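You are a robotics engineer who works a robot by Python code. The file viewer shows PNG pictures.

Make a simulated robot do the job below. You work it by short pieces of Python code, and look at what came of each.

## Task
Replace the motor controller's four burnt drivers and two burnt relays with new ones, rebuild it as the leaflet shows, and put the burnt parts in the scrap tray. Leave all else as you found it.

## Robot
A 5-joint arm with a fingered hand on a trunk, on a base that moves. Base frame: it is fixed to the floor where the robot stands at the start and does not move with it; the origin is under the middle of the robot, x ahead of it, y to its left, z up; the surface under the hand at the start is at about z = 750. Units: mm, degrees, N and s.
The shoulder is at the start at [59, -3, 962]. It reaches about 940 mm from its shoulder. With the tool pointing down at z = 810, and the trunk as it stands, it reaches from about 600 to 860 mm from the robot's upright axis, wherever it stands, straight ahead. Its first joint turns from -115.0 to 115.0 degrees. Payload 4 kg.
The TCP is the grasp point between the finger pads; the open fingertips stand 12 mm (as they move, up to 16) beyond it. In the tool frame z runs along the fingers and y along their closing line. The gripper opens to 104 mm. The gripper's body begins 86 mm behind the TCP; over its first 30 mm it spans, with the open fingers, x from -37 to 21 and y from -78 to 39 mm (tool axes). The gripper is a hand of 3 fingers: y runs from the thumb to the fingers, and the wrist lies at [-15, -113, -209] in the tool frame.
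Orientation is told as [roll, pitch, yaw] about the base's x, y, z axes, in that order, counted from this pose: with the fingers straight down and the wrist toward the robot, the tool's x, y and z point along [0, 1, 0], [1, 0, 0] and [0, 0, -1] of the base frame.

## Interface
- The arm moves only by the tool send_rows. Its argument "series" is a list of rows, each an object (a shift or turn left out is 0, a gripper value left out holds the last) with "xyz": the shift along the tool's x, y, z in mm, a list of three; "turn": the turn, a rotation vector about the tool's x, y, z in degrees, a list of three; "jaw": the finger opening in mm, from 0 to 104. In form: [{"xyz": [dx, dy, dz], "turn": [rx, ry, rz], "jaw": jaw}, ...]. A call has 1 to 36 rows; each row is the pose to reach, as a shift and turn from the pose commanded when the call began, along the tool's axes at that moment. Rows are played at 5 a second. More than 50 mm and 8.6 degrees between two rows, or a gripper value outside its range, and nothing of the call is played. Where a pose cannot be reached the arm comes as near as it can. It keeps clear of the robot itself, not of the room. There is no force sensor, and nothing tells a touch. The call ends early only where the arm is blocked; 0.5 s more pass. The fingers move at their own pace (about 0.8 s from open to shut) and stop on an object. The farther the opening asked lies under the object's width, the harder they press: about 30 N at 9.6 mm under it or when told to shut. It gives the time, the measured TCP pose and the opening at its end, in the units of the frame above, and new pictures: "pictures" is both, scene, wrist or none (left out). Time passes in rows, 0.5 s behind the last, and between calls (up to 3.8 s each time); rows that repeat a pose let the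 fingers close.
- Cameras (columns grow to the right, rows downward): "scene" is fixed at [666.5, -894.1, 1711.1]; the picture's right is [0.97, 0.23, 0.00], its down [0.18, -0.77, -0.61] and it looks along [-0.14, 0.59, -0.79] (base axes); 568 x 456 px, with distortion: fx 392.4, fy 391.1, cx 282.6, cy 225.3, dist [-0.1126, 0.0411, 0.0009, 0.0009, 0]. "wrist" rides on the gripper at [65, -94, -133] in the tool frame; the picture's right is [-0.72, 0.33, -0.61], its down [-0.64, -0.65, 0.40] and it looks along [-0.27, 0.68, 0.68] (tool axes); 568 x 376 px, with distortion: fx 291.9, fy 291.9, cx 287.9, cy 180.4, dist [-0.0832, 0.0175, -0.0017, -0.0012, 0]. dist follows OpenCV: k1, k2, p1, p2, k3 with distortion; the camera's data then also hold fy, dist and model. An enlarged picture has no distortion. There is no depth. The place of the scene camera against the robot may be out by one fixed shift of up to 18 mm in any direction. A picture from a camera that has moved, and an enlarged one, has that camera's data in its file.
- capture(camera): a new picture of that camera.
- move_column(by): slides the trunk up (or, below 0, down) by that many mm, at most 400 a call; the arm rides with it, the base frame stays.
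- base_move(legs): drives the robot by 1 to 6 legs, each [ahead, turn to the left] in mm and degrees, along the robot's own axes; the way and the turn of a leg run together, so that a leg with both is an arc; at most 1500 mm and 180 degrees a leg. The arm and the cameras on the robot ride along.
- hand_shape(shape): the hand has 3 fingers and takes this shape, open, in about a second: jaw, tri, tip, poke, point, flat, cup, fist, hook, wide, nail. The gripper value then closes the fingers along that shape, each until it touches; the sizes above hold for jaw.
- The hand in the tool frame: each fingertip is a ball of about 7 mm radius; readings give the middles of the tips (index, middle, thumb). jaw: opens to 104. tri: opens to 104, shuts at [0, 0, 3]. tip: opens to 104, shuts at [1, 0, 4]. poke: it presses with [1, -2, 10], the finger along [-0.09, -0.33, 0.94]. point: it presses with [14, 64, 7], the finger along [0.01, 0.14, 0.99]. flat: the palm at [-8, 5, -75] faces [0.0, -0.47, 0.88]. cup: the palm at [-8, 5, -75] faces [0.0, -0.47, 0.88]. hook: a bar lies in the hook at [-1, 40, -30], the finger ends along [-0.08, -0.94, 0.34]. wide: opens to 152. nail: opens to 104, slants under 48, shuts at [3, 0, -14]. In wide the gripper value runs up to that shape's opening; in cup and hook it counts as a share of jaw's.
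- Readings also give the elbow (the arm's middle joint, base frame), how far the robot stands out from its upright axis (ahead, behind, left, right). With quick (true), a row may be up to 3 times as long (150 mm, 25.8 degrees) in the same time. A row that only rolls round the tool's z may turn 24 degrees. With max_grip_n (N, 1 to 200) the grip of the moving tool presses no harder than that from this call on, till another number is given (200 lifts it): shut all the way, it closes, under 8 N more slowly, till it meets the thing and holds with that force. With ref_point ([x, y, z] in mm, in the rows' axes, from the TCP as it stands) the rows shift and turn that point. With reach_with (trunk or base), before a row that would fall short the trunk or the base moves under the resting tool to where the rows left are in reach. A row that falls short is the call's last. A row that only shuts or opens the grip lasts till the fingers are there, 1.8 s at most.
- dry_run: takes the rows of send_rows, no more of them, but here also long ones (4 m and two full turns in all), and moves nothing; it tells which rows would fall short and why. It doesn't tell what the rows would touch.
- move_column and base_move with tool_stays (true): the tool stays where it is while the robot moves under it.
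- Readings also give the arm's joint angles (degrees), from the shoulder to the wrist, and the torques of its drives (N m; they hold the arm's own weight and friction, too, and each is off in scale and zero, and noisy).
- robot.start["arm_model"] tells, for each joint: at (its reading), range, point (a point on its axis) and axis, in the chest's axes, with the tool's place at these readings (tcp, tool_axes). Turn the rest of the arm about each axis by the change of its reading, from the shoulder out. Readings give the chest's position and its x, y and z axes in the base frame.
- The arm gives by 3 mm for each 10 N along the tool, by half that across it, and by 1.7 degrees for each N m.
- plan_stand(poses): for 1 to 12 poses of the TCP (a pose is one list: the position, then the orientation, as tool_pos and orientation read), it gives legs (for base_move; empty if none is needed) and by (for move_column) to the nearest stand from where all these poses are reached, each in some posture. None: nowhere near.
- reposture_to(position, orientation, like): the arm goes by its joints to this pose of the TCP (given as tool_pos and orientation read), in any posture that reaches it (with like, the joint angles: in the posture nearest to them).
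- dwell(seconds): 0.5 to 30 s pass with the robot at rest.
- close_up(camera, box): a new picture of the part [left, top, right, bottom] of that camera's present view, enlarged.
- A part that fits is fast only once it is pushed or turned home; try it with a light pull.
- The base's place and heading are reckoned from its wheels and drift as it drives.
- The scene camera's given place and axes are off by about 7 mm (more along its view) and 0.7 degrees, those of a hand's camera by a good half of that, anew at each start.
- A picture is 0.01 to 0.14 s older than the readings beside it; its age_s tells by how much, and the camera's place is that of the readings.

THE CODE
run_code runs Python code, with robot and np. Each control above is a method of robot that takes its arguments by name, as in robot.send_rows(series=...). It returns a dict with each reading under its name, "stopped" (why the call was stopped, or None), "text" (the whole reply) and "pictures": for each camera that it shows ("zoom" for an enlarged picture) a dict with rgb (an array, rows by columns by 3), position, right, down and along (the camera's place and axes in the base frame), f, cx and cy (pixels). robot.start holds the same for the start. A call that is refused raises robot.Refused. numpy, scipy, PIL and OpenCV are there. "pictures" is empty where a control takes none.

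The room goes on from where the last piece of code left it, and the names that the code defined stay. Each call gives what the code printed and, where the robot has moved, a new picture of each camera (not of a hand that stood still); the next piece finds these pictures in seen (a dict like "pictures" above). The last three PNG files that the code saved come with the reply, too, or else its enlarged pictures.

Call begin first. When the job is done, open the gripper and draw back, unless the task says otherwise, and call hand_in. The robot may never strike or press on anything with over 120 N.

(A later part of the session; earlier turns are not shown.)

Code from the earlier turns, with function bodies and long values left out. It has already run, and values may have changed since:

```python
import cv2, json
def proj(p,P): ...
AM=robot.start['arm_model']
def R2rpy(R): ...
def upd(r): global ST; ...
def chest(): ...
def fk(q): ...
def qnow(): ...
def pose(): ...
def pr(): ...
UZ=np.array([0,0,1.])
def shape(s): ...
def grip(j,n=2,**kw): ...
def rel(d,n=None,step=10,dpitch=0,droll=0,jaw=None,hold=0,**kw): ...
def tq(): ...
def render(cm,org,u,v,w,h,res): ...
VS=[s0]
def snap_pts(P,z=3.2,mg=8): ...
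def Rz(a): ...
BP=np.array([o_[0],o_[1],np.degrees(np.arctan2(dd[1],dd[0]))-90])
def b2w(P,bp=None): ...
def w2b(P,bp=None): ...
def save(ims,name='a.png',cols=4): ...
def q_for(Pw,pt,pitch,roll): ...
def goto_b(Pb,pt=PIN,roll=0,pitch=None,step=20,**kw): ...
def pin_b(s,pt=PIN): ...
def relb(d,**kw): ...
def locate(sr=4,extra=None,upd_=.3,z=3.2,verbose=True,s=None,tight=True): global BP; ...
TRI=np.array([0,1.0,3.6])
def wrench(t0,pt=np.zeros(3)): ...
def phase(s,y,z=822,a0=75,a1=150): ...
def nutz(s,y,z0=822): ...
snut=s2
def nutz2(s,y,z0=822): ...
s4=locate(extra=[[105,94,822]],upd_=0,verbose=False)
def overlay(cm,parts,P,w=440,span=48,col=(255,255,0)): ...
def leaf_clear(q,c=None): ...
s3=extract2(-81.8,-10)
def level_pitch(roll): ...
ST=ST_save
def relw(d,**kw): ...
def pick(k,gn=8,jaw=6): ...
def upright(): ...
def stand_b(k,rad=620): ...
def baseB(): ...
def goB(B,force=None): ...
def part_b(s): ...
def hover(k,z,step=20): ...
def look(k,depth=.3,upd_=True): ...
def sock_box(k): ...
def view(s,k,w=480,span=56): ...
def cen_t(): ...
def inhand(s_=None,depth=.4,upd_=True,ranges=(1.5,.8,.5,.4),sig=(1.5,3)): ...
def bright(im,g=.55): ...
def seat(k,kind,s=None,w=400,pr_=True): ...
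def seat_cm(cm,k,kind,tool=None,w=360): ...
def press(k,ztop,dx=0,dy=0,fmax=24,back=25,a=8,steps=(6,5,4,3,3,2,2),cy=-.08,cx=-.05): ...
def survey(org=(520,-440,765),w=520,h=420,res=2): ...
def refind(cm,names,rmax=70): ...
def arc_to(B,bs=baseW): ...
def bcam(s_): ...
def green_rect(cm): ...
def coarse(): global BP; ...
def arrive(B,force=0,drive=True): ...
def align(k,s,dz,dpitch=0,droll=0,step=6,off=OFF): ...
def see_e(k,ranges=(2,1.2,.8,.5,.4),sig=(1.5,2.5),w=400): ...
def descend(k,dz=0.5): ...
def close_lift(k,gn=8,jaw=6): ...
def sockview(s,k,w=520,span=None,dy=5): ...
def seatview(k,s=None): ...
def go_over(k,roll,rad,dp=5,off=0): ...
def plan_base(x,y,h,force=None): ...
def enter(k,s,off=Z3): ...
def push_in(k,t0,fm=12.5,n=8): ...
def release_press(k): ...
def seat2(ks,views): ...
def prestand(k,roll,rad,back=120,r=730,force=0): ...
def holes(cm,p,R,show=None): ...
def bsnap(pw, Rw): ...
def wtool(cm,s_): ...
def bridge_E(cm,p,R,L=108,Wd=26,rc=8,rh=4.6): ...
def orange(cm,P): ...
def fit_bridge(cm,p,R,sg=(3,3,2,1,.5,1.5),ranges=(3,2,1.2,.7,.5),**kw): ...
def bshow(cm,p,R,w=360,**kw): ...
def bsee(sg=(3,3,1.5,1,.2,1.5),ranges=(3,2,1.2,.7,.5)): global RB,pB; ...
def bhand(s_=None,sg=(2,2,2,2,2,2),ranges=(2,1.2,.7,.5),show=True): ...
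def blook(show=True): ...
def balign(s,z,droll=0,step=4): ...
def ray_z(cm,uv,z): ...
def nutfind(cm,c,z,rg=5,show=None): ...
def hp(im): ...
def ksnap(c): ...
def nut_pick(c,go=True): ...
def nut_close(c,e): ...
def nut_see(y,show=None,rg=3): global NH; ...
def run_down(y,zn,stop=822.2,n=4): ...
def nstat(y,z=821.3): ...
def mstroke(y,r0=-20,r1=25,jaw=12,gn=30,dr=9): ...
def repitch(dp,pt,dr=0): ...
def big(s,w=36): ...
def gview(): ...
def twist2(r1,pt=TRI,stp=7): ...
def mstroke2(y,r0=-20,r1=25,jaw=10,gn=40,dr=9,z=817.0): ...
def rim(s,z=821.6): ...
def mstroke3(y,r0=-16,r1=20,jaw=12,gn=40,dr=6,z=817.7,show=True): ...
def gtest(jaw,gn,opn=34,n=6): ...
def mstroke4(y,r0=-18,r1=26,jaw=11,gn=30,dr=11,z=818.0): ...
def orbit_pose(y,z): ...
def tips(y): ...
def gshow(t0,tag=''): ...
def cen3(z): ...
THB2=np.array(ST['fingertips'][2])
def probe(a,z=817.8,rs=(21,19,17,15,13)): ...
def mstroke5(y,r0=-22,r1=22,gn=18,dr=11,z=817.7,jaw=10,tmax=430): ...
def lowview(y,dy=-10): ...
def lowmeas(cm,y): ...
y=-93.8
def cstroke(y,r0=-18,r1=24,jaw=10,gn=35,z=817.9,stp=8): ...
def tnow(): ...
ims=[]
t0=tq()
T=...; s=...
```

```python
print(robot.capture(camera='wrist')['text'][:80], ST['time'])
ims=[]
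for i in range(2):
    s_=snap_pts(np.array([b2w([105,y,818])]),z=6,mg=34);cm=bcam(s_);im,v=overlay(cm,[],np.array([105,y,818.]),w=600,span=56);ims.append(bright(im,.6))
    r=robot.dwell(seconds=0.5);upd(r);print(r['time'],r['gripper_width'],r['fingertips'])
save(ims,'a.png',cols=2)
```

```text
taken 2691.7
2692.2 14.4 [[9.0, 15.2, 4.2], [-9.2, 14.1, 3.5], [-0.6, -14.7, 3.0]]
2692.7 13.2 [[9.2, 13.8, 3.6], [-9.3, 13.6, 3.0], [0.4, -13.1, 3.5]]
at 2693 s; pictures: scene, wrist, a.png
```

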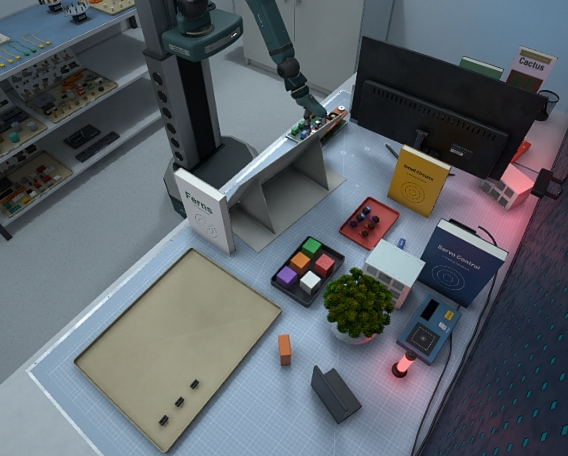

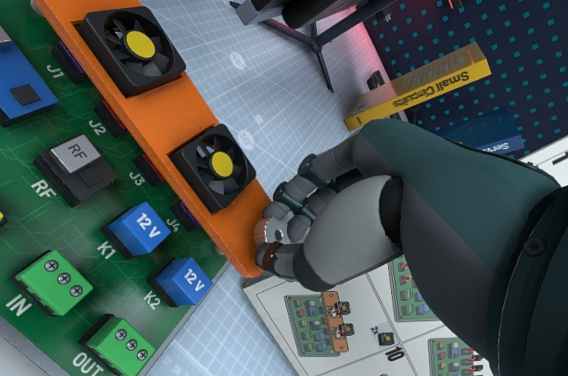

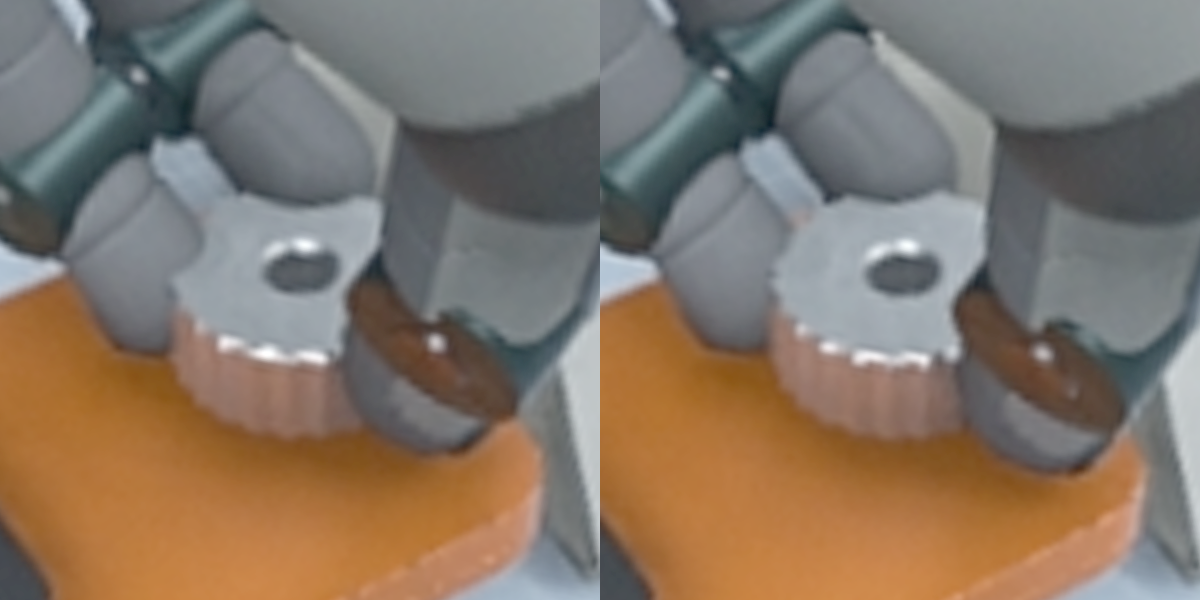

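```python
grip(36,4)
import os,glob
def finddicts(o,path,depth=0,out=None):
    if out is None: out=[]
    if isinstance(o,dict):
        if 'rgb' in o and hasattr(o['rgb'],'shape'): out.append((path,o))
        elif depth<3:
            for k,v in list(o.items()): finddicts(v,path+'[%r]'%(k,),depth+1,out)
    elif isinstance(o,(list,tuple)) and depth<3 and len(o)<200:
        for i,v in enumerate(o): finddicts(v,path+'[%d]'%i,depth+1,out)
    return out
out=[]
for k,v in list(globals().items()):
    if k.startswith('_') or k=='out': continue
    finddicts(v,k,0,out)
for p_,o in out: print(p_,o['rgb'].shape,'f %.0f'%o['f'],np.round(o['position']) if 'position' in o else '', 'cb' in o)
print(sorted((round(os.path.getmtime(f_)),f_) for f_ in glob.glob('*.png')))
```

```text
seen['scene'] (456, 568, 3) f 392 [ 666. -894. 1711.] False
seen['wrist'] (376, 568, 3) f 292 [759. 235. 937.] False
v (600, 600, 3) f 2013 [-11. -16. 944.] False
z1 (377, 568, 3) f 1079 [772. 225. 947.] False
z2 (377, 568, 3) f 1079 [771. 232. 946.] False
z3 (453, 568, 3) f 767 [ 666. -894. 1711.] False
S0 (456, 568, 3) f 392 [ 666. -894. 1711.] False
W0 (376, 568, 3) f 292 [ 587.   88. 1087.] False
z (453, 568, 3) f 1723 [ 666. -894. 1711.] False
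W1 (376, 568, 3) f 292 [ 349.   76. 1261.] False
W2 (376, 568, 3) f 292 [ 349. -108. 1260.] False
o['base'] (376, 568, 3) f 292 [329. 383. 884.] False
o2['base'] (376, 568, 3) f 292 [ 354.   36. 1261.] False
W3 (376, 568, 3) f 292 [ 328.  193. 1276.] False
zA (377, 568, 3) f 713 [ 328.  193. 1276.] False
W4 (376, 568, 3) f 292 [ 269.  294. 1269.] False
W5 (376, 568, 3) f 292 [ 383.  146. 1269.] False
cal[0]['o']['base'] (376, 568, 3) f 292 [ 353.   36. 1260.] False
cal[0]['ot']['base'] (376, 568, 3) f 292 [ 353.   36. 1260.] False
cal[1]['o']['base'] (376, 568, 3) f 292 [ 325.  -49. 1269.] False
cal[1]['ot']['base'] (376, 568, 3) f 292 [ 325.  -49. 1269.] False
cal[2]['o']['base'] (376, 568, 3) f 292 [ 422.   48. 1288.] False
cal[2]['ot']['base'] (376, 568, 3) f 292 [ 422.   48. 1288.] False
cal[3]['o']['base'] (376, 568, 3) f 292 [ 420.  -77. 1297.] False
cal[3]['ot']['base'] (376, 568, 3) f 292 [ 420.  -77. 1297.] False
cal[4]['o']['base'] (376, 568, 3) f 292 [ 317.   34. 1277.] False
cal[4]['ot']['base'] (376, 568, 3) f 292 [ 317.   34. 1277.] False
cal[5]['o']['base'] (376, 568, 3) f 292 [ 354.    1. 1372.] False
cal[5]['ot']['base'] (376, 568, 3) f 292 [ 354.    1. 1372.] False
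cal[6]['o']['base'] (376, 568, 3) f 292 [ 274. -130. 1277.] False
cal[6]['ot']['base'] (376, 568, 3) f 292 [ 274. -130. 1277.] False
cal[7]['o']['base'] (376, 568, 3) f 292 [ 470.  -13. 1305.] False
cal[7]['ot']['base'] (376, 568, 3) f 292 [ 470.  -13. 1305.] False
ot['base'] (376, 568, 3) f 292 [ 470.  -13. 1305.] False
s (1650, 1900, 3) f 1100  True
s2 (1650, 1900, 3) f 1100  True
oA['base'] (376, 568, 3) f 292 [ 294.  389. 1280.] False
WL (376, 568, 3) f 292 [356. 374. 924.] False
oB['base'] (376, 568, 3) f 292 [356. 374. 924.] False
oC['base'] (376, 568, 3) f 292 [ 368.  371. 1191.] False
oD['base'] (376, 568, 3) f 292 [ 368.  371. 1191.] False
w0 (376, 568, 3) f 292 [558. 277. 949.] False
zs0 (453, 568, 3) f 2451 [ 666. -894. 1711.] False
zs1 (453, 568, 3) f 2451 [ 666. -894. 1711.] False
zb2 (453, 568, 3) f 2451 [ 666. -894. 1711.] False
s_ (1650, 1900, 3) f 1100  False
zb3 (453, 568, 3) f 2451 [ 666. -894. 1711.] False
oE['base'] (376, 568, 3) f 292 [ 469.  322. 1087.] False
zc (453, 568, 3) f 2451 [ 666. -894. 1711.] False
os_['base'] (456, 568, 3) f 392 [ 666. -894. 1711.] False
zc0 (453, 568, 3) f 2451 [ 666. -894. 1711.] False
oF['base'] (376, 568, 3) f 292 [ 426.  367. 1043.] False
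s0 (1650, 1900, 3) f 1100  True
VS[0] (1650, 1900, 3) f 1100  True
VS[1] (1650, 1900, 3) f 1100  True
VS[2] (1650, 1900, 3) f 1100  True
VS[3] (1650, 1900, 3) f 1100  True
VS[4] (1650, 1900, 3) f 1100  True
VS[5] (1650, 1900, 3) f 1100  True
VS[6] (1650, 1900, 3) f 1100  True
VS[7] (1650, 1900, 3) f 1100  True
VS[8] (1650, 1900, 3) f 1100  True
VS[9] (1650, 1900, 3) f 1100  True
VS[10] (1650, 1900, 3) f 1100  True
VS[11] (1650, 1900, 3) f 1100  True
VS[12] (1650, 1900, 3) f 1100  True
cm0 (1650, 1900, 3) f 1100 [ 445.  367. 1108.] False
cm (1650, 1900, 3) f 1100 [-11. -16. 944.] False
sc (456, 568, 3) f 392 [ 666. -894. 1711.] False
zl (453, 568, 3) f 1088 [ 666. -894. 1711.] False
snut (1650, 1900, 3) f 1100  True
s3 (1650, 1900, 3) f 1100  True
s4 (1650, 1900, 3) f 1100  True
sbr0 (1650, 1900, 3) f 1100  True
sa (1650, 1900, 3) f 1100  True
sb (1650, 1900, 3) f 1100  True
sT1 (1650, 1900, 3) f 1100  False
sT2 (1650, 1900, 3) f 1100  False
sP (1650, 1900, 3) f 1100  False
sP2 (1650, 1900, 3) f 1100  False
sT3 (1650, 1900, 3) f 1100  False
sT4 (1650, 1900, 3) f 1100  False
sT5 (1650, 1900, 3) f 1100  False
CV[('d', 0)][1] (440, 440, 3) f 2270 [ 169. -505.  884.] False
CV[('r', 0)][1] (440, 440, 3) f 2453 [ 169. -505.  884.] False
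CV[('d', 1)][1] (440, 440, 3) f 2393 [ 268. -593.  996.] False
CV[('r', 1)][1] (440, 440, 3) f 2439 [ 268. -593.  996.] False
CV[('d', 2)][1] (440, 440, 3) f 3041 [ 167. -619. 1037.] False
CV[('r', 2)][1] (440, 440, 3) f 3248 [ 167. -619. 1037.] False
sB1 (1650, 1900, 3) f 1100  True
zst (453, 568, 3) f 3133 [ 666. -894. 1711.] False
sS (1650, 1900, 3) f 1100  False
w (376, 568, 3) f 292 [756. 236. 934.] False
sV (1650, 1900, 3) f 1100  False
sU (1650, 1900, 3) f 1100  False
z_ (1650, 1900, 3) f 1100  False
ss (1650, 1900, 3) f 1100  True
V1[0] (1650, 1900, 3) f 1100 [-70.  65. 993.] False
V2[0] (1650, 1900, 3) f 1100 [ -12.   -3. 1018.] False
V[0] (1650, 1900, 3) f 1100 [ -12.   -3. 1018.] False
cmB (1650, 1900, 3) f 1100 [ 322. -239.  976.] False
wb (376, 568, 3) f 292 [  -2.   26. 1008.] False
cR (1650, 1900, 3) f 1100 [-186. -105.  869.] False
cL (1650, 1900, 3) f 1100 [-187.   84.  868.] False
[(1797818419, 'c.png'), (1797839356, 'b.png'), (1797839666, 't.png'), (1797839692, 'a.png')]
at 2694 s; pictures: scene, wrist
```

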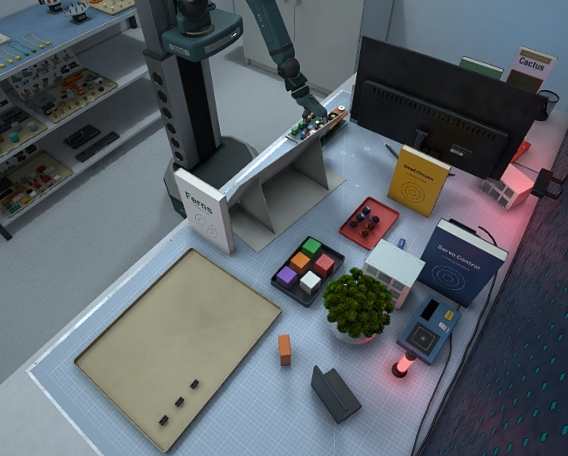

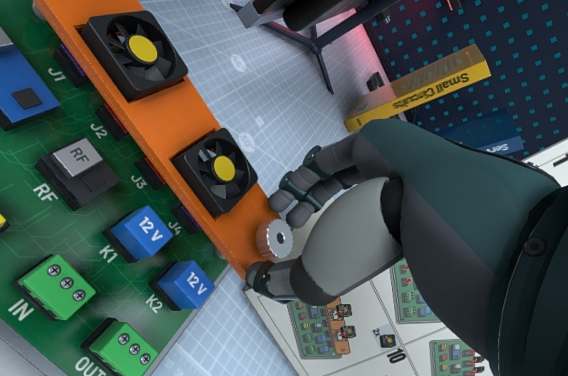

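```python
ims=[]
for i,s_ in enumerate(list(VS)+[snut,s3,s4]):
    cb=s_['cb'];line='%d cam %s '%(i,np.round(cb['position']))
    for yy in (93.8,-93.8):
        uv=proj(cb,np.array([[105,yy,822.]]))[0]
        if 80<uv[0]<1820 and 80<uv[1]<1570:
            try: line+=' | y%+.0f nz %s nz2 %s'%(yy,nutz(s_,yy,821.5),nutz2(s_,yy,821.5))
            except Exception as e: line+=' err'
            cm=dict(cb);cm['rgb']=s_['rgb'];im,v_=overlay(cm,[],np.array([105,yy,817.]),w=240,span=40);im=bright(im,.8).copy();cv2.putText(im,'%d %+.0f'%(i,yy),(4,16),0,.5,(255,255,0),1);ims.append(im)
    print(line)
save(ims,'a.png',cols=6)
```

```text
0 cam [   4.    8. 1108.]  | y+94 nz 820.18 nz2 820.62 | y-94 nz 820.33 nz2 820.75
1 cam [-103.   22. 1000.]  | y+94 nz 820.95 nz2 821.45 | y-94 nz 820.84 nz2 821.25
2 cam [-149.   50.  929.]  | y+94 nz 821.73 nz2 821.4 | y-94 nz 824.09 nz2 822.85
3 cam [  72.    3. 1072.]  | y+94 nz 821.5 nz2 822.5 | y-94 nz 821.33 nz2 826.45
4 cam [  21.  -42. 1054.]  | y-94 nz 821.04 nz2 821.45
5 cam [ -64.   72. 1026.]  | y+94 nz 820.48 nz2 820.57 | y-94 nz 821.0 nz2 821.35
6 cam [ -44.   41. 1006.]  | y+94 nz 820.72 nz2 821.45 | y-94 nz 822.33 nz2 824.8
7 cam [ -73.  -41. 1039.]  | y-94 nz 820.85 nz2 821.45
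8 cam [-132.   67.  999.]  | y+94 nz 820.56 nz2 821.25 | y-94 nz 821.02 nz2 821.4
9 cam [  53.   36. 1153.]  | y+94 nz 820.75 nz2 820.8 | y-94 nz 821.22 nz2 817.5
10 cam [-135.   31. 1090.]  | y+94 nz 820.72 nz2 821.2 | y-94 nz 820.68 nz2 821.1
11 cam [  36.   15. 1039.]  | y+94 nz 820.88 nz2 820.95 | y-94 nz 825.38 nz2 826.45
12 cam [  66.  -21. 1035.]  | y-94 nz 821.26 nz2 820.87
13 cam [ 22.  -6. 982.]  | y-94 nz 820.59 nz2 821.55
14 cam [-42.  -1. 932.]  | y-94 nz 821.54 nz2 825.57
15 cam [  8. 149. 969.]  | y+94 nz 820.48 nz2 820.72
at 2694 s; pictures: a.png
```

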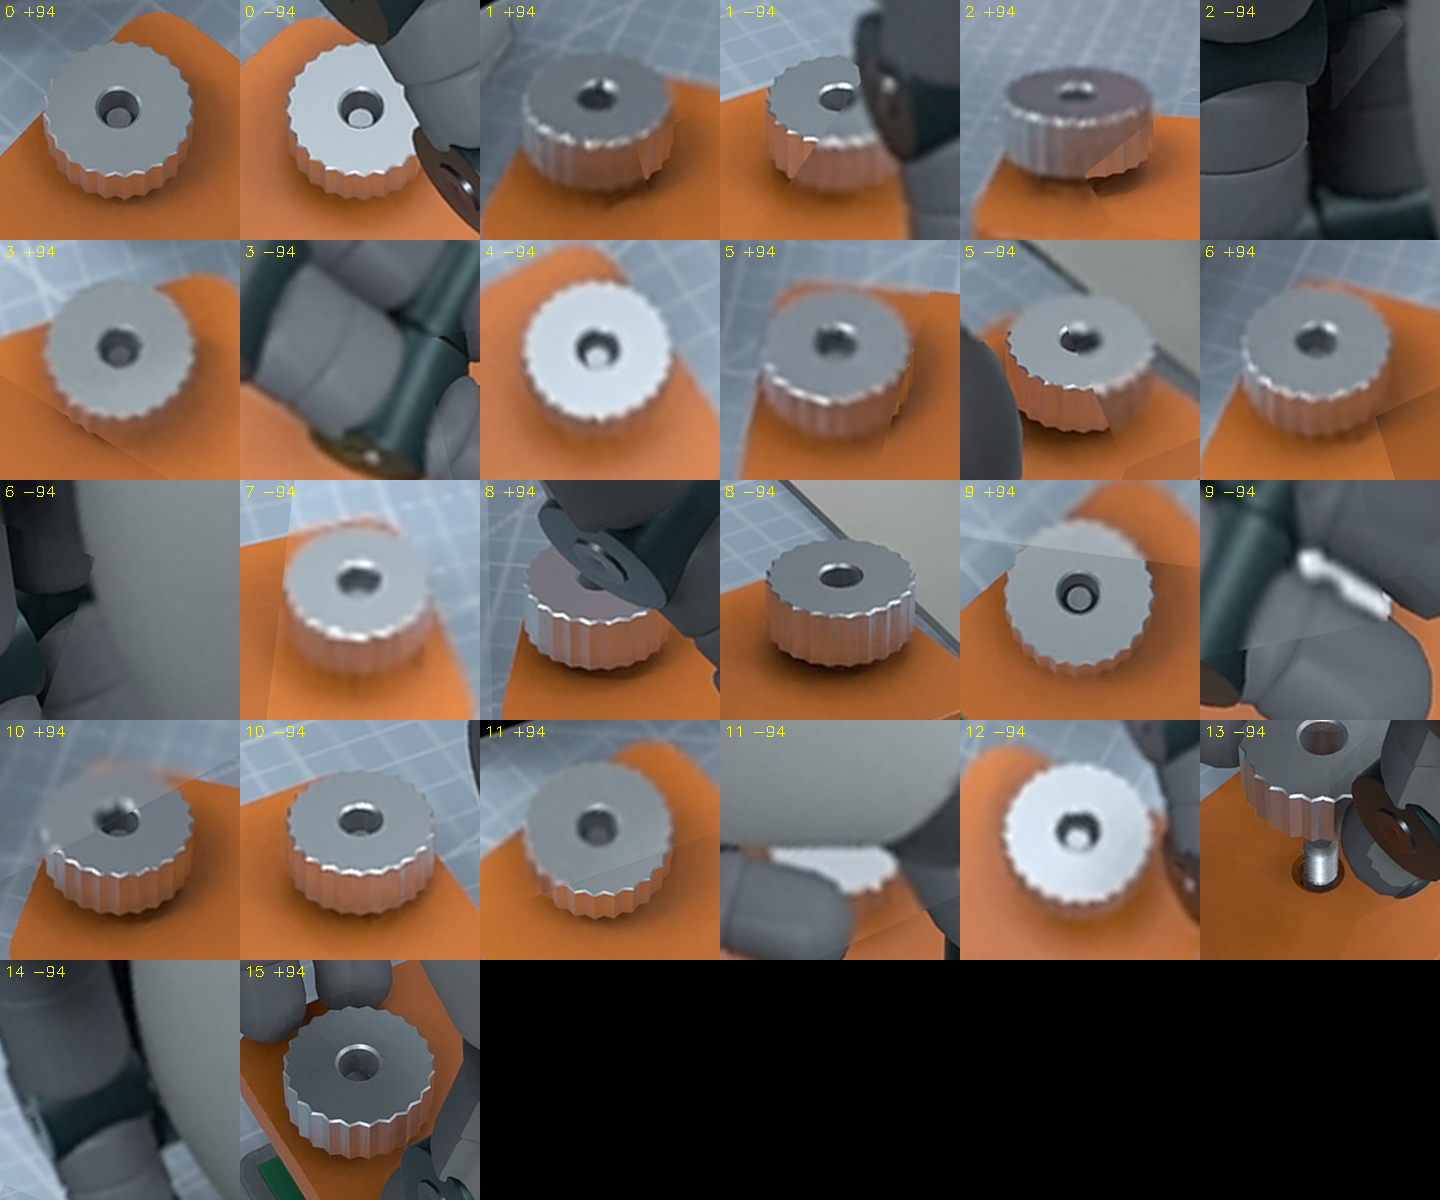

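```python
def holeview(cm,yy,span=16,res=30,z=821.8):
    c=cm['position'];C=np.array([105,yy,z]);u=C-c;el=np.degrees(np.arctan2(-u[2],np.hypot(u[0],u[1])));u[2]=0;u/=np.linalg.norm(u);r_=np.cross(u,UZ)
    return render(cm,C,r_,u,span,span,res),el
HV={}
rel([0,0,32])
for yy in (-93.8,93.8):
    goto_b([105,yy,852],TRI,roll=-10,step=25)
    s=locate(extra=[[105,yy,822]],verbose=True)
    s_=snap_pts(np.array([b2w([105,yy,818])]),z=6,mg=16);HV[yy]=bcam(s_)
ims=[]
for nm,cm,yy in [('R now',HV[-93.8],-93.8),('L now',HV[93.8],93.8)]+[('%s %d'%('L' if yy>0 else 'R',i),dict(sx['cb'],rgb=sx['rgb']),yy) for i,sx,yy in [(0,VS[0],93.8),(0,VS[0],-93.8),(10,VS[10],93.8),(10,VS[10],-93.8),(15,s4,93.8),(9,VS[9],93.8)]]:
    im,el=holeview(cm,yy,res=22);im=bright(im,.8).copy();cv2.putText(im,'%s el %.1f'%(nm,el),(4,16),0,.5,(255,255,0),1);ims.append(im)
save(ims,'a.png',cols=4)
```

```text
loc n=11/11 med 0.43 tool_b [103.95, -92.8, 855.02] rpy [-5.94, 0.11, 1.09] BP_T [612.8 529.8] 6.75
loc n=6/6 med 0.30 tool_b [103.59, 93.83, 856.64] rpy [-5.92, -0.11, 18.35] BP_T [612.3 530. ] 6.73
at 2702 s; pictures: scene, wrist, t.png, a.png
```

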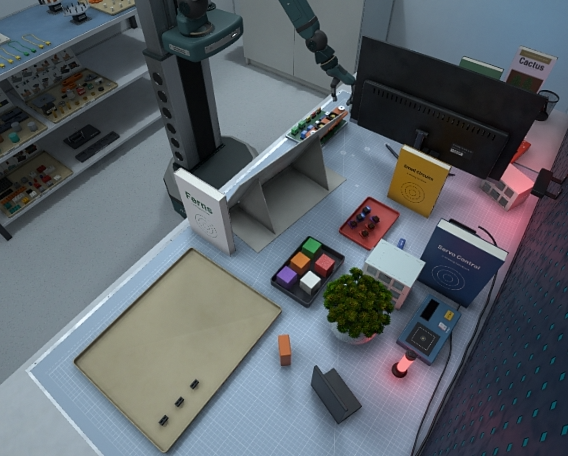

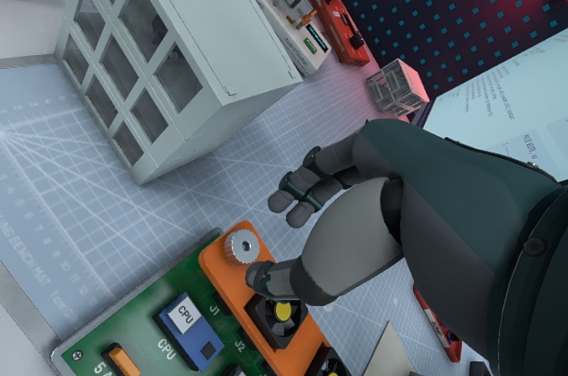

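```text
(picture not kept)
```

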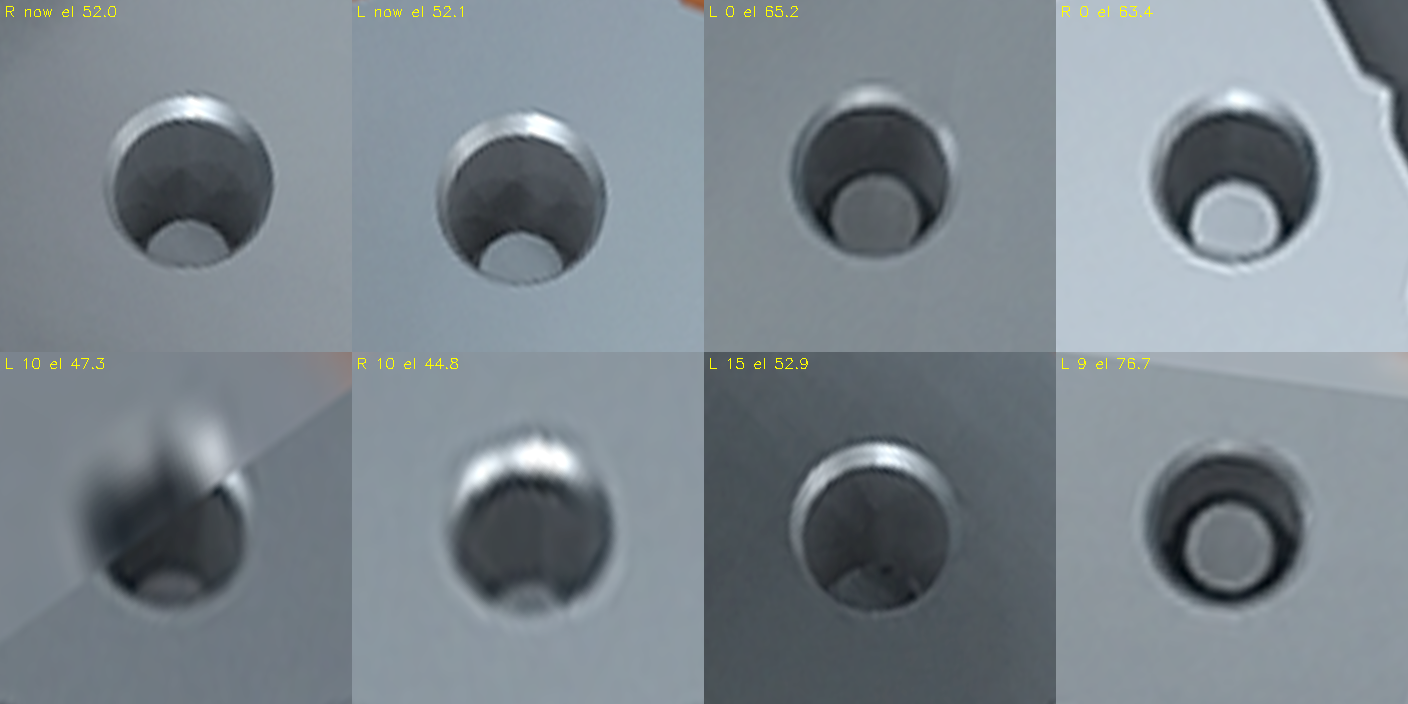

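```python
goto_b([105,y,855],TRI,roll=-10,step=25)
shape('tip');grip(36,4,max_grip_n=10);print(ST['fingertips'],ST['gripper_width'])
grip(22,3);print(ST['fingertips'],ST['gripper_width'])
grip(36,3)
s=locate(extra=[[105,y,822]],verbose=True)
```

```text
[[1.1, 23.9, 3.7], [-9.5, -4.6, -48.1], [-0.2, -25.2, 2.1]] 37.2
[[1.2, 18.8, 4.2], [-8.8, -5.0, -47.5], [-0.3, -18.8, 2.9]] 19.9
loc n=11/11 med 0.44 tool_b [103.8, -93.15, 858.1] rpy [-6.12, -0.08, 1.2] BP_T [612.3 530. ] 6.71
at 2711 s; pictures: scene, wrist, t.png
```

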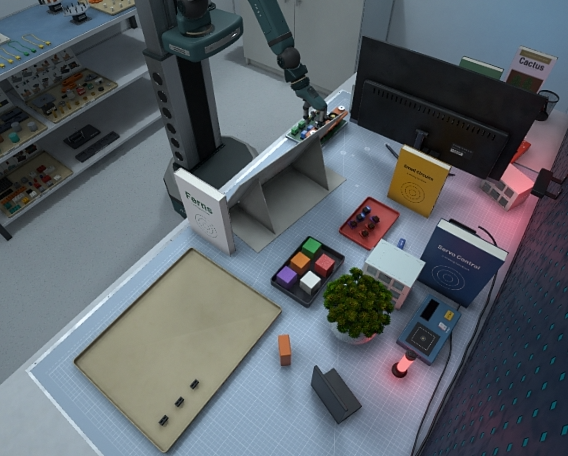

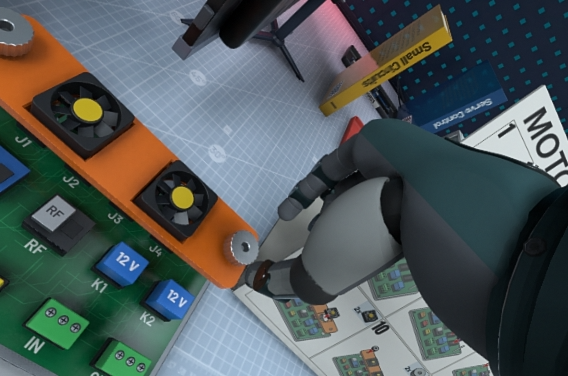

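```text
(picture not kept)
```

```python
TP=np.array([0.45,0,3.55])
def cenp(z,pt=TP,tol=.5):
    for i in range(4):
        s=locate(extra=[[105,y,822]],verbose=False,sr=6);e=np.array([105,y,z])-pin_b(s,pt);assert np.linalg.norm(e)<6 and sum(v<3 for v in s['e'].values())>=4
        if np.linalg.norm(e)<tol:break
        relb(e,hold=1)
    return s
goto_b([105,y,835],TP,roll=-20,step=12);cenp(835,tol=1);relb([0,0,-17.5],step=6);cenp(817.3)
t0=tq();s,T=gshow(t0,'open')
grip(10,6,max_grip_n=5);s,T=gshow(t0,'5N')
for i in range(2):
    r=robot.dwell(seconds=0.5);upd(r);print(r['time'],r['gripper_width'],r['fingertips'])
```

```text
Traceback (most recent call last):
  File "code297", line 8, in <module>
    goto_b([105,y,835],TP,roll=-20,step=12);cenp(835,tol=1);relb([0,0,-17.5],step=6);cenp(817.3)
    ~~~~~~^^^^^^^^^^^^^^^^^^^^^^^^^^^^^^^^^
  File "code53", line 4, in goto_b
    p,R=tcp_for(b2w(Pb),pt,a,roll);return lmove(p,a,roll,step=step,**kw)
                                          ~~~~~^^^^^^^^^^^^^^^^^^^^^^^^^
  File "code19", line 18, in lmove
    if not ok: raise Exception('no ik %s'%qe)
               ^^^^^^^^^^^^^^^^^^^^^^^^^^^^^^
Exception: no ik [-43.8  88.8  12.3  40.1 -20. ]
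at 2711 s; pictures: none, as the robot has not moved
```

```python
print([ (j['range']) for j in robot.start['arm_model']['joints']] if 'joints' in robot.start['arm_model'] else robot.start['arm_model'])
print(qnow(),pr(),chest()[0] if isinstance(chest(),tuple) else chest(),baseB())
```

```text
{'at': [-1.1, 22.95, 0.0, 88.89, 0.0, 31.17, 0.9], 'range': [[-112.0, 112.0], [-18.0, 155.0], [0.0, 0.0], [2.0, 147.0], [0.0, 0.0], [-115.0, 115.0], [-172.0, 172.0]], 'point': [[60.0, -0.1, -99.9], [60.0, -0.1, 0.1], [99.6, 0.7, 93.8], [226.7, 3.1, 298.0], [345.9, 5.4, 290.5], [569.7, 9.7, 200.8], [611.8, 10.5, 144.9]], 'axis': [[0.0, 0.0001, -1.0], [-0.0193, 0.9998, 0.0001], [0.0, 0.0, 0.0], [-0.0193, 0.9998, 0.0001], [0.0, 0.0, 0.0], [-0.0193, 0.9998, 0.0001], [0.6017, 0.0117, -0.7987]], 'slides': [False, False, False, False, False, False, False], 'tcp': [683.0, 27.6, -8.3], 'tool_axes': [[-0.0068, 0.9999, 0.0095], [1.0, 0.0068, -0.0001], [-0.0002, 0.0095, -1.0]]}
[  8.6  43.4 100.6  -1.5 -10. ] (np.float64(-0.5), np.float64(-10.0)) [ 217.6  379.  1111.5] [-563.9  -31.9    1.7]
at 2711 s; pictures: none, as the robot has not moved
```

```python
import linecache
TP=np.array(AM['tcp']);print(fk(qnow())[0]-pose()[0]);assert np.linalg.norm(fk(qnow())[0]-pose()[0])<8
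TIP2=np.array([0.45,0,3.55])
def cenp(z,pt=TIP2,tol=.5):
    for i in range(4):
        s=locate(extra=[[105,y,822]],verbose=False,sr=6);e=np.array([105,y,z])-pin_b(s,pt);assert np.linalg.norm(e)<6 and sum(v<3 for v in s['e'].values())>=4
        if np.linalg.norm(e)<tol:break
        relb(e,hold=1)
    return s
goto_b([105,y,835],TIP2,roll=-20,step=12);cenp(835,tol=1);relb([0,0,-17.5],step=6);cenp(817.3)
t0=tq();s,T=gshow(t0,'open')
grip(10,6,max_grip_n=5);s,T=gshow(t0,'5N')
for i in range(2):
    r=robot.dwell(seconds=0.5);upd(r);print(r['time'],r['gripper_width'],r['fingertips'])
```

```text
[-0.8 -0.3 -0.1]
open w 33.9 [0. 0. 0. 0.] r [24.9  5.5 26.6] a [  9. 166. 190.] z [-5.3 46.9 -4.2] ph 7.4 2714.3
5N w 12.9 [ 0.4  0.4 -1.7  8. ] r [14.8  5.7 14.9] a [ 10. 124. 195.] z [-4.7 56.9 -3. ] ph 4.4 2716.2
2716.7 13.0 [[0.2, 14.5, 4.0], [-8.0, -2.5, -57.3], [-1.4, -14.7, 3.5]]
2717.2 13.8 [[0.0, 14.1, 4.8], [-8.2, -2.3, -55.3], [-1.2, -14.5, 3.4]]
at 2717 s; pictures: scene, wrist, t.png
```

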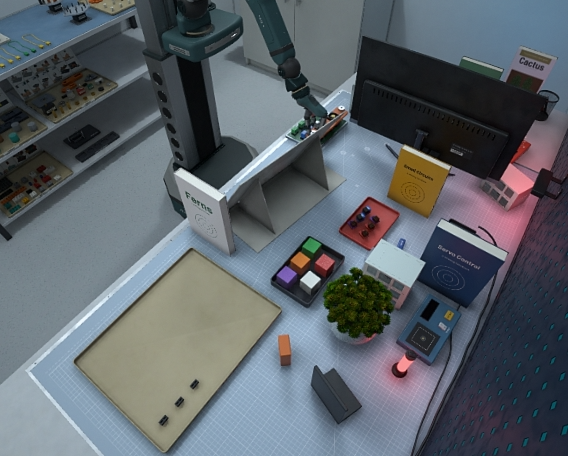

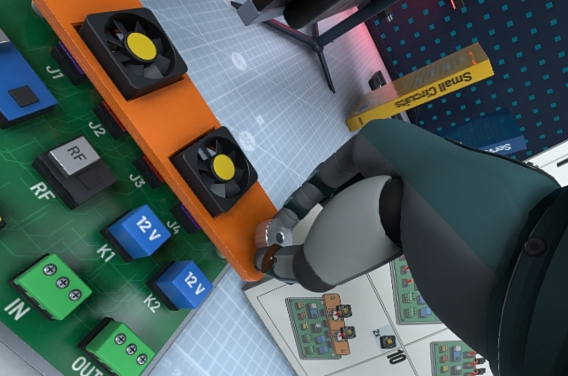

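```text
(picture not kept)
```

```python
grip(36,4)
def tw(r1,stp=7): return twist2(r1,pt=TIP2,stp=stp)
tw(20);cenp(817.3)
def ph_now(tag='',t0=None):
    s,T=tips(y);yw=R2rpy(s['tool'][1])[2];p_=phase(s,y,z=821.7,a0=70+yw,a1=145+yw);rr=np.linalg.norm(T[[0,2],:2],axis=1)
    print(tag,'roll %.0f yaw %.1f'%(qnow()[4],yw),'ph',p_,'w',ST['gripper_width'],'r',np.round(rr,1),'z',np.round(T[[0,2],2],1),'' if t0 is None else np.round(wrench(t0,TIP2),1));return p_,rr,T
ph_now('open');t0=tq();grip(14,5,max_grip_n=10);ph_now('grip',t0)
for rl in (14,8,2,-4,-10):
    tw(rl);p_,rr,T=ph_now('',t0)
    if rr.max()>21:break
grip(36,4);ph_now('open',t0)
```

```text
open roll 20 yaw -24.6 ph 13.2 w 35.2 r [25.6 26.2] z [-5.1 -4.1] 
grip roll 20 yaw -24.4 ph 5.9 w 14.6 r [14.6 15.2] z [-4.4 -3.9] [  -0.5    1.6   -1.9 -110.7]
 roll 14 yaw -19.8 ph 8.9 w 15.7 r [14.8 15.4] z [-5.3 -4.5] [  -0.6    0.3    0.7 -128.9]
 roll 8 yaw -14.1 ph 12.2 w 15.9 r [14.3 14.6] z [-5.8 -4.2] [  0.4   1.1   0.4 -61.7]
 roll 2 yaw -9.3 ph 3.1 w 15.9 r [14.1 15. ] z [-5.9 -4.3] [  0.1   1.9  -0.6 -55.2]
 roll -4 yaw -3.9 ph 6.1 w 15.3 r [14.  15.1] z [-5.8 -4.2] [  -1.9    1.6    1.2 -174.8]
 roll -10 yaw 0.7 ph 12.1 w 15.2 r [14.1 14.7] z [-5.7 -3.5] [ -0.8   1.3   1.1 -51. ]
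open roll -10 yaw 0.7 ph 12.6 w 36.7 r [25.  25.7] z [-5.4 -4.3] [ -0.6   0.4   1.  -92.7]
at 2728 s; pictures: scene, wrist, t.png
```

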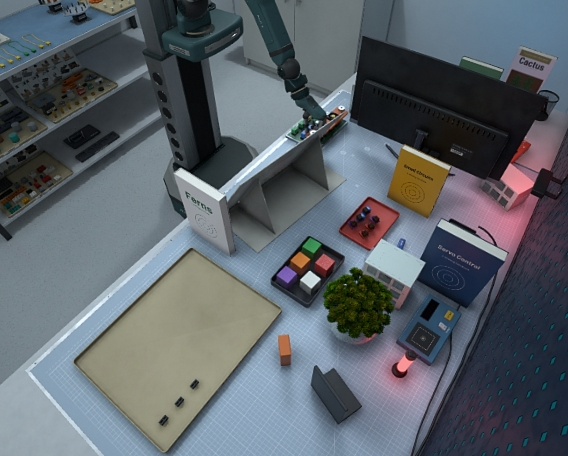

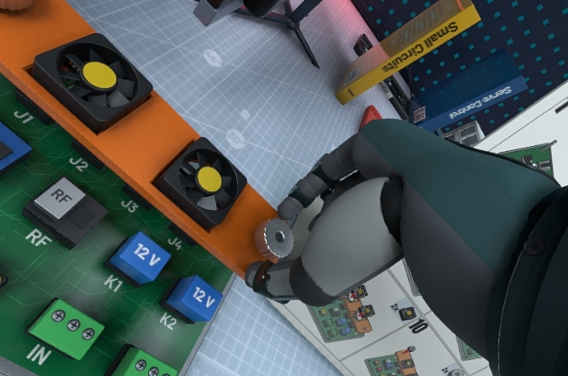

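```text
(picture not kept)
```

```python
ta=ST['time'];r=robot.dwell(seconds=0.5);upd(r);print('idle',round(r['time']-ta-.5,1))
t0=tq()
for j in (24,22,20,18,16):
    grip(j,3,max_grip_n=40);ph_now('jaw %d'%j,t0)
grip(36,4)
```

```text
idle 0.0
jaw 24 roll -10 yaw 0.7 ph 12.6 w 23.5 r [17. 18.] z [-4.  -3.3] [ -0.3  -0.7  -0.8 -17. ]
jaw 22 roll -10 yaw 0.7 ph 12.6 w 21.7 r [16.9 18.1] z [-3.9 -3.6] [ -1.   -0.8   0.4 -35.1]
jaw 20 roll -10 yaw 0.7 ph 12.7 w 21.1 r [16.9 18.1] z [-3.8 -3.5] [-0.2 -1.  -1.  -9.9]
jaw 18 roll -10 yaw 0.7 ph 12.6 w 20.4 r [15.9 16.5] z [-5.1 -3.4] [-1.1 -0.6  0.   9.9]
jaw 16 roll -10 yaw 0.7 ph 12.5 w 20.1 r [16.5 16.7] z [-5.  -3.4] [ 0.3 -0.2 -0.9 38.5]
at 2735 s; pictures: scene, wrist, t.png
```

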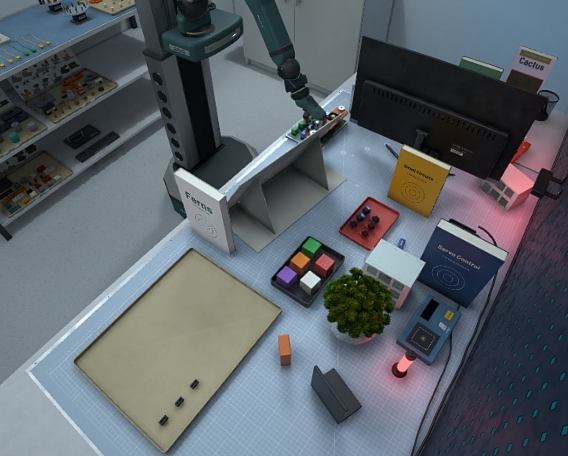

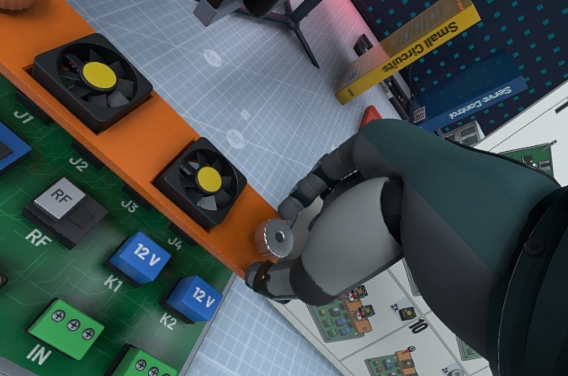

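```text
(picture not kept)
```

```python
q0=qnow();pf,Rf=fk(q0);Pw=pf+Rf@TIP2
for rl in (-60,-50,-40,-30,0,20,30,40):
    try:
        q=q_for(Pw,TIP2,level_pitch(rl),rl);p_,R_=fk(q);Rb=Rz(BP[2]).T@R_
        print(rl,round(level_pitch(rl),1),np.round(q,1),np.round(R2rpy(Rb),1),'z axis',np.round(Rb[:,2],2),'cam',np.round(w2b(p_+R_@[65,-94,-133])),'leaf',leaf_clear(q))
    except Exception as e: print(rl,e)
```

```text
-60 -19.4 [  5.4  50.2 111.3 -37.9 -60. ] [-46.2   0.   40.1] z axis [ 0.5 -0.6 -0.7] cam [-59. -43. 865.] leaf 248.24602812522045
-50 -12.5 [  6.   48.4 107.8 -25.7 -50. ] [-35.6   0.   33.5] z axis [ 0.3 -0.5 -0.8] cam [-46. -34. 891.] leaf 239.4668016579363
-40 -7.5 [  6.6  47.9 104.4 -16.9 -40. ] [-26.8   0.   26. ] z axis [ 0.2 -0.4 -0.9] cam [-31. -26. 910.] leaf 229.65757563132064
-30 -4.0 [  7.3  48.  101.8 -10.8 -30. ] [-19.2   0.   18. ] z axis [ 0.1 -0.3 -0.9] cam [-17. -21. 925.] leaf 221.06095162412686
0 0.0 [ 9.2 48.3 99.2 -4.5  0. ] [ 0.   0.  -7.4] z axis [-0.  0. -1.] cam [ 21. -16. 954.] leaf 211.27607532433305
20 -1.7 [ 10.3  48.2 101.8  -8.7  20. ] [ 12.4   0.  -24.4] z axis [ 0.1  0.2 -1. ] cam [ 34. -23. 965.] leaf 219.63160033962455
30 -4.0 [ 10.8  48.2 104.2 -13.4  30. ] [ 19.2   0.  -32.5] z axis [ 0.2  0.3 -0.9] cam [ 35. -28. 968.] leaf 227.3284808736939
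40 -7.5 [ 11.1  48.6 107.1 -20.2  40. ] [ 26.8   0.  -40.2] z axis [ 0.3  0.3 -0.9] cam [ 31. -35. 968.] leaf 236.26318550303785
at 2735 s; pictures: none, as the robot has not moved
```

```python
def tstroke(r0=-40,r1=30,dr=10,z=817.5,jaws=(22,18,14),gn=40,tmax=420):
    if abs(qnow()[4]-r0)>1: tw(r0)
    cenp(z);ph_now('open');t0=tq()
    for j in jaws: grip(j,3,max_grip_n=gn)
    p0,rr,T=ph_now('grip',t0);tot=0;yw0=None
    if rr.max()>20.5 or ST['gripper_width']<jaws[-1]+2.5: print('not firm');grip(36,4);return None
    for rl in np.arange(r0+dr,r1+.1,dr):
        tw(rl);p_,rr,T=ph_now('',t0);F=wrench(t0,TIP2);tot+=(p_-p0+12)%15-12;p0=p_
        if rr.max()>20.5 or np.linalg.norm(F[:2])>8 or F[3]<-tmax or T[[0,2],2].max()>0: print('stop');break
    grip(36,4);p_,rr,T=ph_now('open',t0);tot+=(p_-p0+7.5)%15-7.5;print('total %.1f'%tot);return tot
tstroke()
```

```text
open roll -40 yaw 26.2 ph 13.2 w 36.4 r [26.4 25.8] z [-4.8 -4.3] 
grip roll -40 yaw 26.3 ph 2.0 w 19.8 r [15.8 16.1] z [-4.8 -4.1] [ 0.1  0.1  1.5 -2.9]
 roll -30 yaw 18.2 ph 4.9 w 20.0 r [16.9 14.6] z [-4.6 -2.2] [-2.4  0.5 -1.1 45.4]
 roll -20 yaw 9.6 ph 11.3 w 20.2 r [16.2 14.6] z [-5.4 -2. ] [ -1.5   0.9   0.3 -34.2]
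 roll -10 yaw 1.1 ph 4.1 w 20.3 r [16.4 14.1] z [-5.3 -2.2] [ 0.4  0.4  0.  -3. ]
 roll -0 yaw -7.2 ph 10.6 w 20.6 r [16.5 15. ] z [-5.1 -2.8] [1.  0.3 1.1 6.5]
 roll 10 yaw -16.3 ph 9.2 w 20.6 r [16.3 13.4] z [-3.9 -2.6] [ 0.6  1.3  0.8 32.9]
 roll 20 yaw -24.4 ph 2.0 w 20.0 r [16.9 15.8] z [-3.1 -1.5] [-0.9  1.3  1.1 -4. ]
 roll 30 yaw -32.6 ph 7.6 w 20.2 r [16.1 15.8] z [-2.7 -1.1] [-0.9 -0.5 -0.6 29.1]
open roll 30 yaw -32.6 ph 7.9 w 38.5 r [26.  25.1] z [-3.9 -3.6] [-0.  -0.2  0.  33.7]
total -39.1
at 2748 s; pictures: scene, wrist, t.png
```

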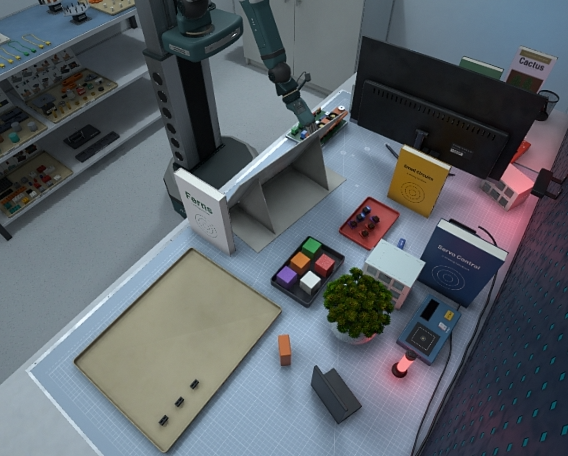

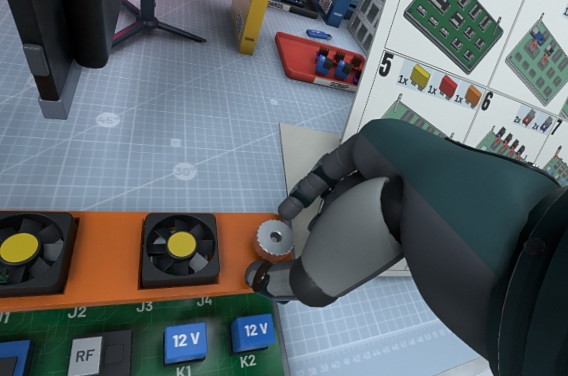

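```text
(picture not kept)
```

```python
tstroke()
s,T=tips(y);print(nutz(s,y,821),nutz2(s,y,821))
```

```text
open roll -40 yaw 26.0 ph 8.8 w 38.5 r [25.  26.1] z [-4.7 -4.4] 
grip roll -40 yaw 26.0 ph 7.8 w 16.2 r [12.6 14.1] z [-4.2 -3.5] [  0.3  -0.9  -0.3 104.8]
not firm
821.29 821.6
at 2757 s; pictures: scene, wrist, t.png
```

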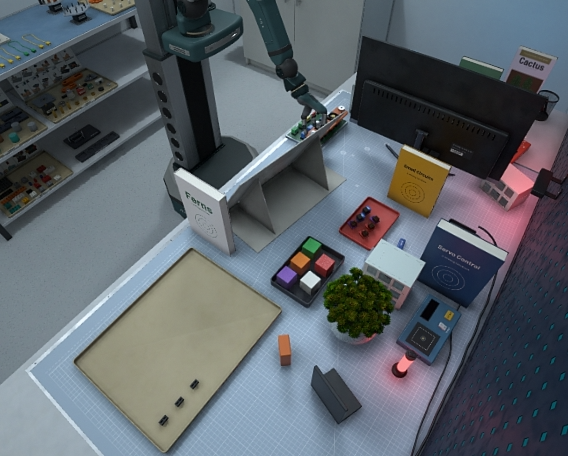

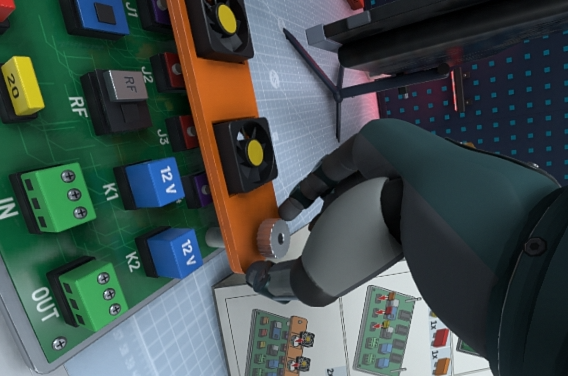

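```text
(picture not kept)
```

```python
ta=ST['time'];r=robot.dwell(seconds=0.5);upd(r);print('idle',round(r['time']-ta-.5,1))
cenp(817.5);t0=tq()
for j in (24,21,18,15):
    grip(j,4,max_grip_n=40);ph_now('jaw %d'%j,t0)
    if ST['gripper_width']<j+.5 and j<20:break
```

```text
idle 0.0
jaw 24 roll -40 yaw 26.0 ph 7.9 w 19.7 r [17.8 19.3] z [-4.9 -3.8] [  0.1  -0.7  -1.8 -16.9]
jaw 21 roll -40 yaw 25.9 ph 14.3 w 20.4 r [18.3 19.6] z [-5.6 -3.5] [ 0.2  1.9 -2.7 -9.9]
jaw 18 roll -40 yaw 26.0 ph 12.2 w 16.9 r [14.8 15.3] z [-5.7 -3.8] [ -1.4   0.7   0.1 -16. ]
at 2764 s; pictures: scene, wrist, t.png
```

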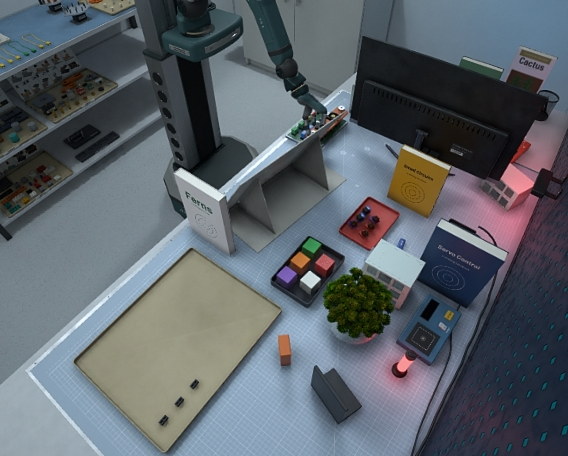

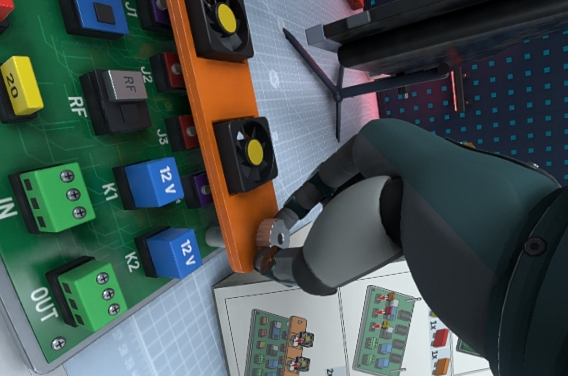

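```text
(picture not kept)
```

```python
grip(15,3,max_grip_n=40);p0,rr,T=ph_now('grip',t0);tot=0
for rl in np.arange(-33,31,7):
    tw(rl);p_,rr,T=ph_now('',t0);F=wrench(t0,TIP2);tot+=(p_-p0+11.5)%15-11.5;p0=p_
    if rr.max()>20.5 or np.linalg.norm(F[:2])>8 or F[3]<-420 or T[[0,2],2].max()>0: print('stop');break
grip(36,4);ph_now('open',t0);print(tot)
```

```text
grip roll -40 yaw 26.0 ph 8.6 w 15.9 r [14.1 15.9] z [-5.1 -3.9] [  0.9  -0.1  -3.4 -92.2]
 roll -33 yaw 20.6 ph 10.5 w 15.8 r [14.7 14.9] z [-5.2 -2.7] [-0.   0.1 -2.2  4. ]
 roll -26 yaw 14.6 ph 6.3 w 15.2 r [15.2 14.7] z [-4.7 -4. ] [ 0.6  0.2 -2.4 49.8]
 roll -19 yaw 8.7 ph 1.1 w 12.8 r [15.5 15.2] z [-4.7 -3.9] [-2.5  0.4  0.9  2.6]
 roll -12 yaw 3.0 ph 10.1 w 14.6 r [14.7 15.1] z [-5.  -3.9] [-2.5 -0.6 -3.  11.4]
 roll -5 yaw -3.3 ph 5.1 w 13.3 r [14.6 15.3] z [-5.1 -4. ] [ -1.5   0.2  -0.6 -16.5]
 roll 2 yaw -9.1 ph 3.0 w 12.9 r [14.8 14.6] z [-5.2 -3. ] [ -0.4   0.1   0.2 -86.4]
 roll 9 yaw -15.5 ph 2.9 w 11.9 r [14.5 14.9] z [-5.1 -3.1] [-1.2  2.4  1.4 62.5]
 roll 16 yaw -20.7 ph 3.0 w 11.6 r [14.4 14.9] z [-5.  -3.1] [ -0.9   0.1   1.4 -27.6]
 roll 23 yaw -26.8 ph 3.1 w 11.5 r [15.  15.4] z [-4.5 -4.2] [ 1.7 -0.4 -1.3 56.7]
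 roll 30 yaw -32.6 ph 14.8 w 15.2 r [15.4 15.9] z [-4.5 -2.8] [-0.3  2.2 -2.4 45.9]
open roll 30 yaw -32.5 ph 0.5 w 35.1 r [26.3 24.8] z [-5.3 -3.8] [   0.8    1.1   -2.8 -109.5]
-23.799999999999997
at 2775 s; pictures: scene, wrist, t.png
```

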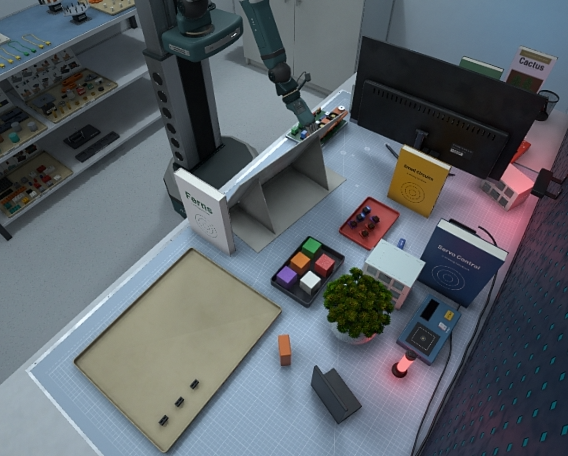

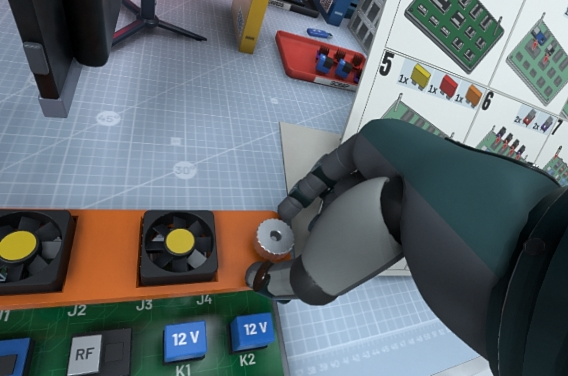

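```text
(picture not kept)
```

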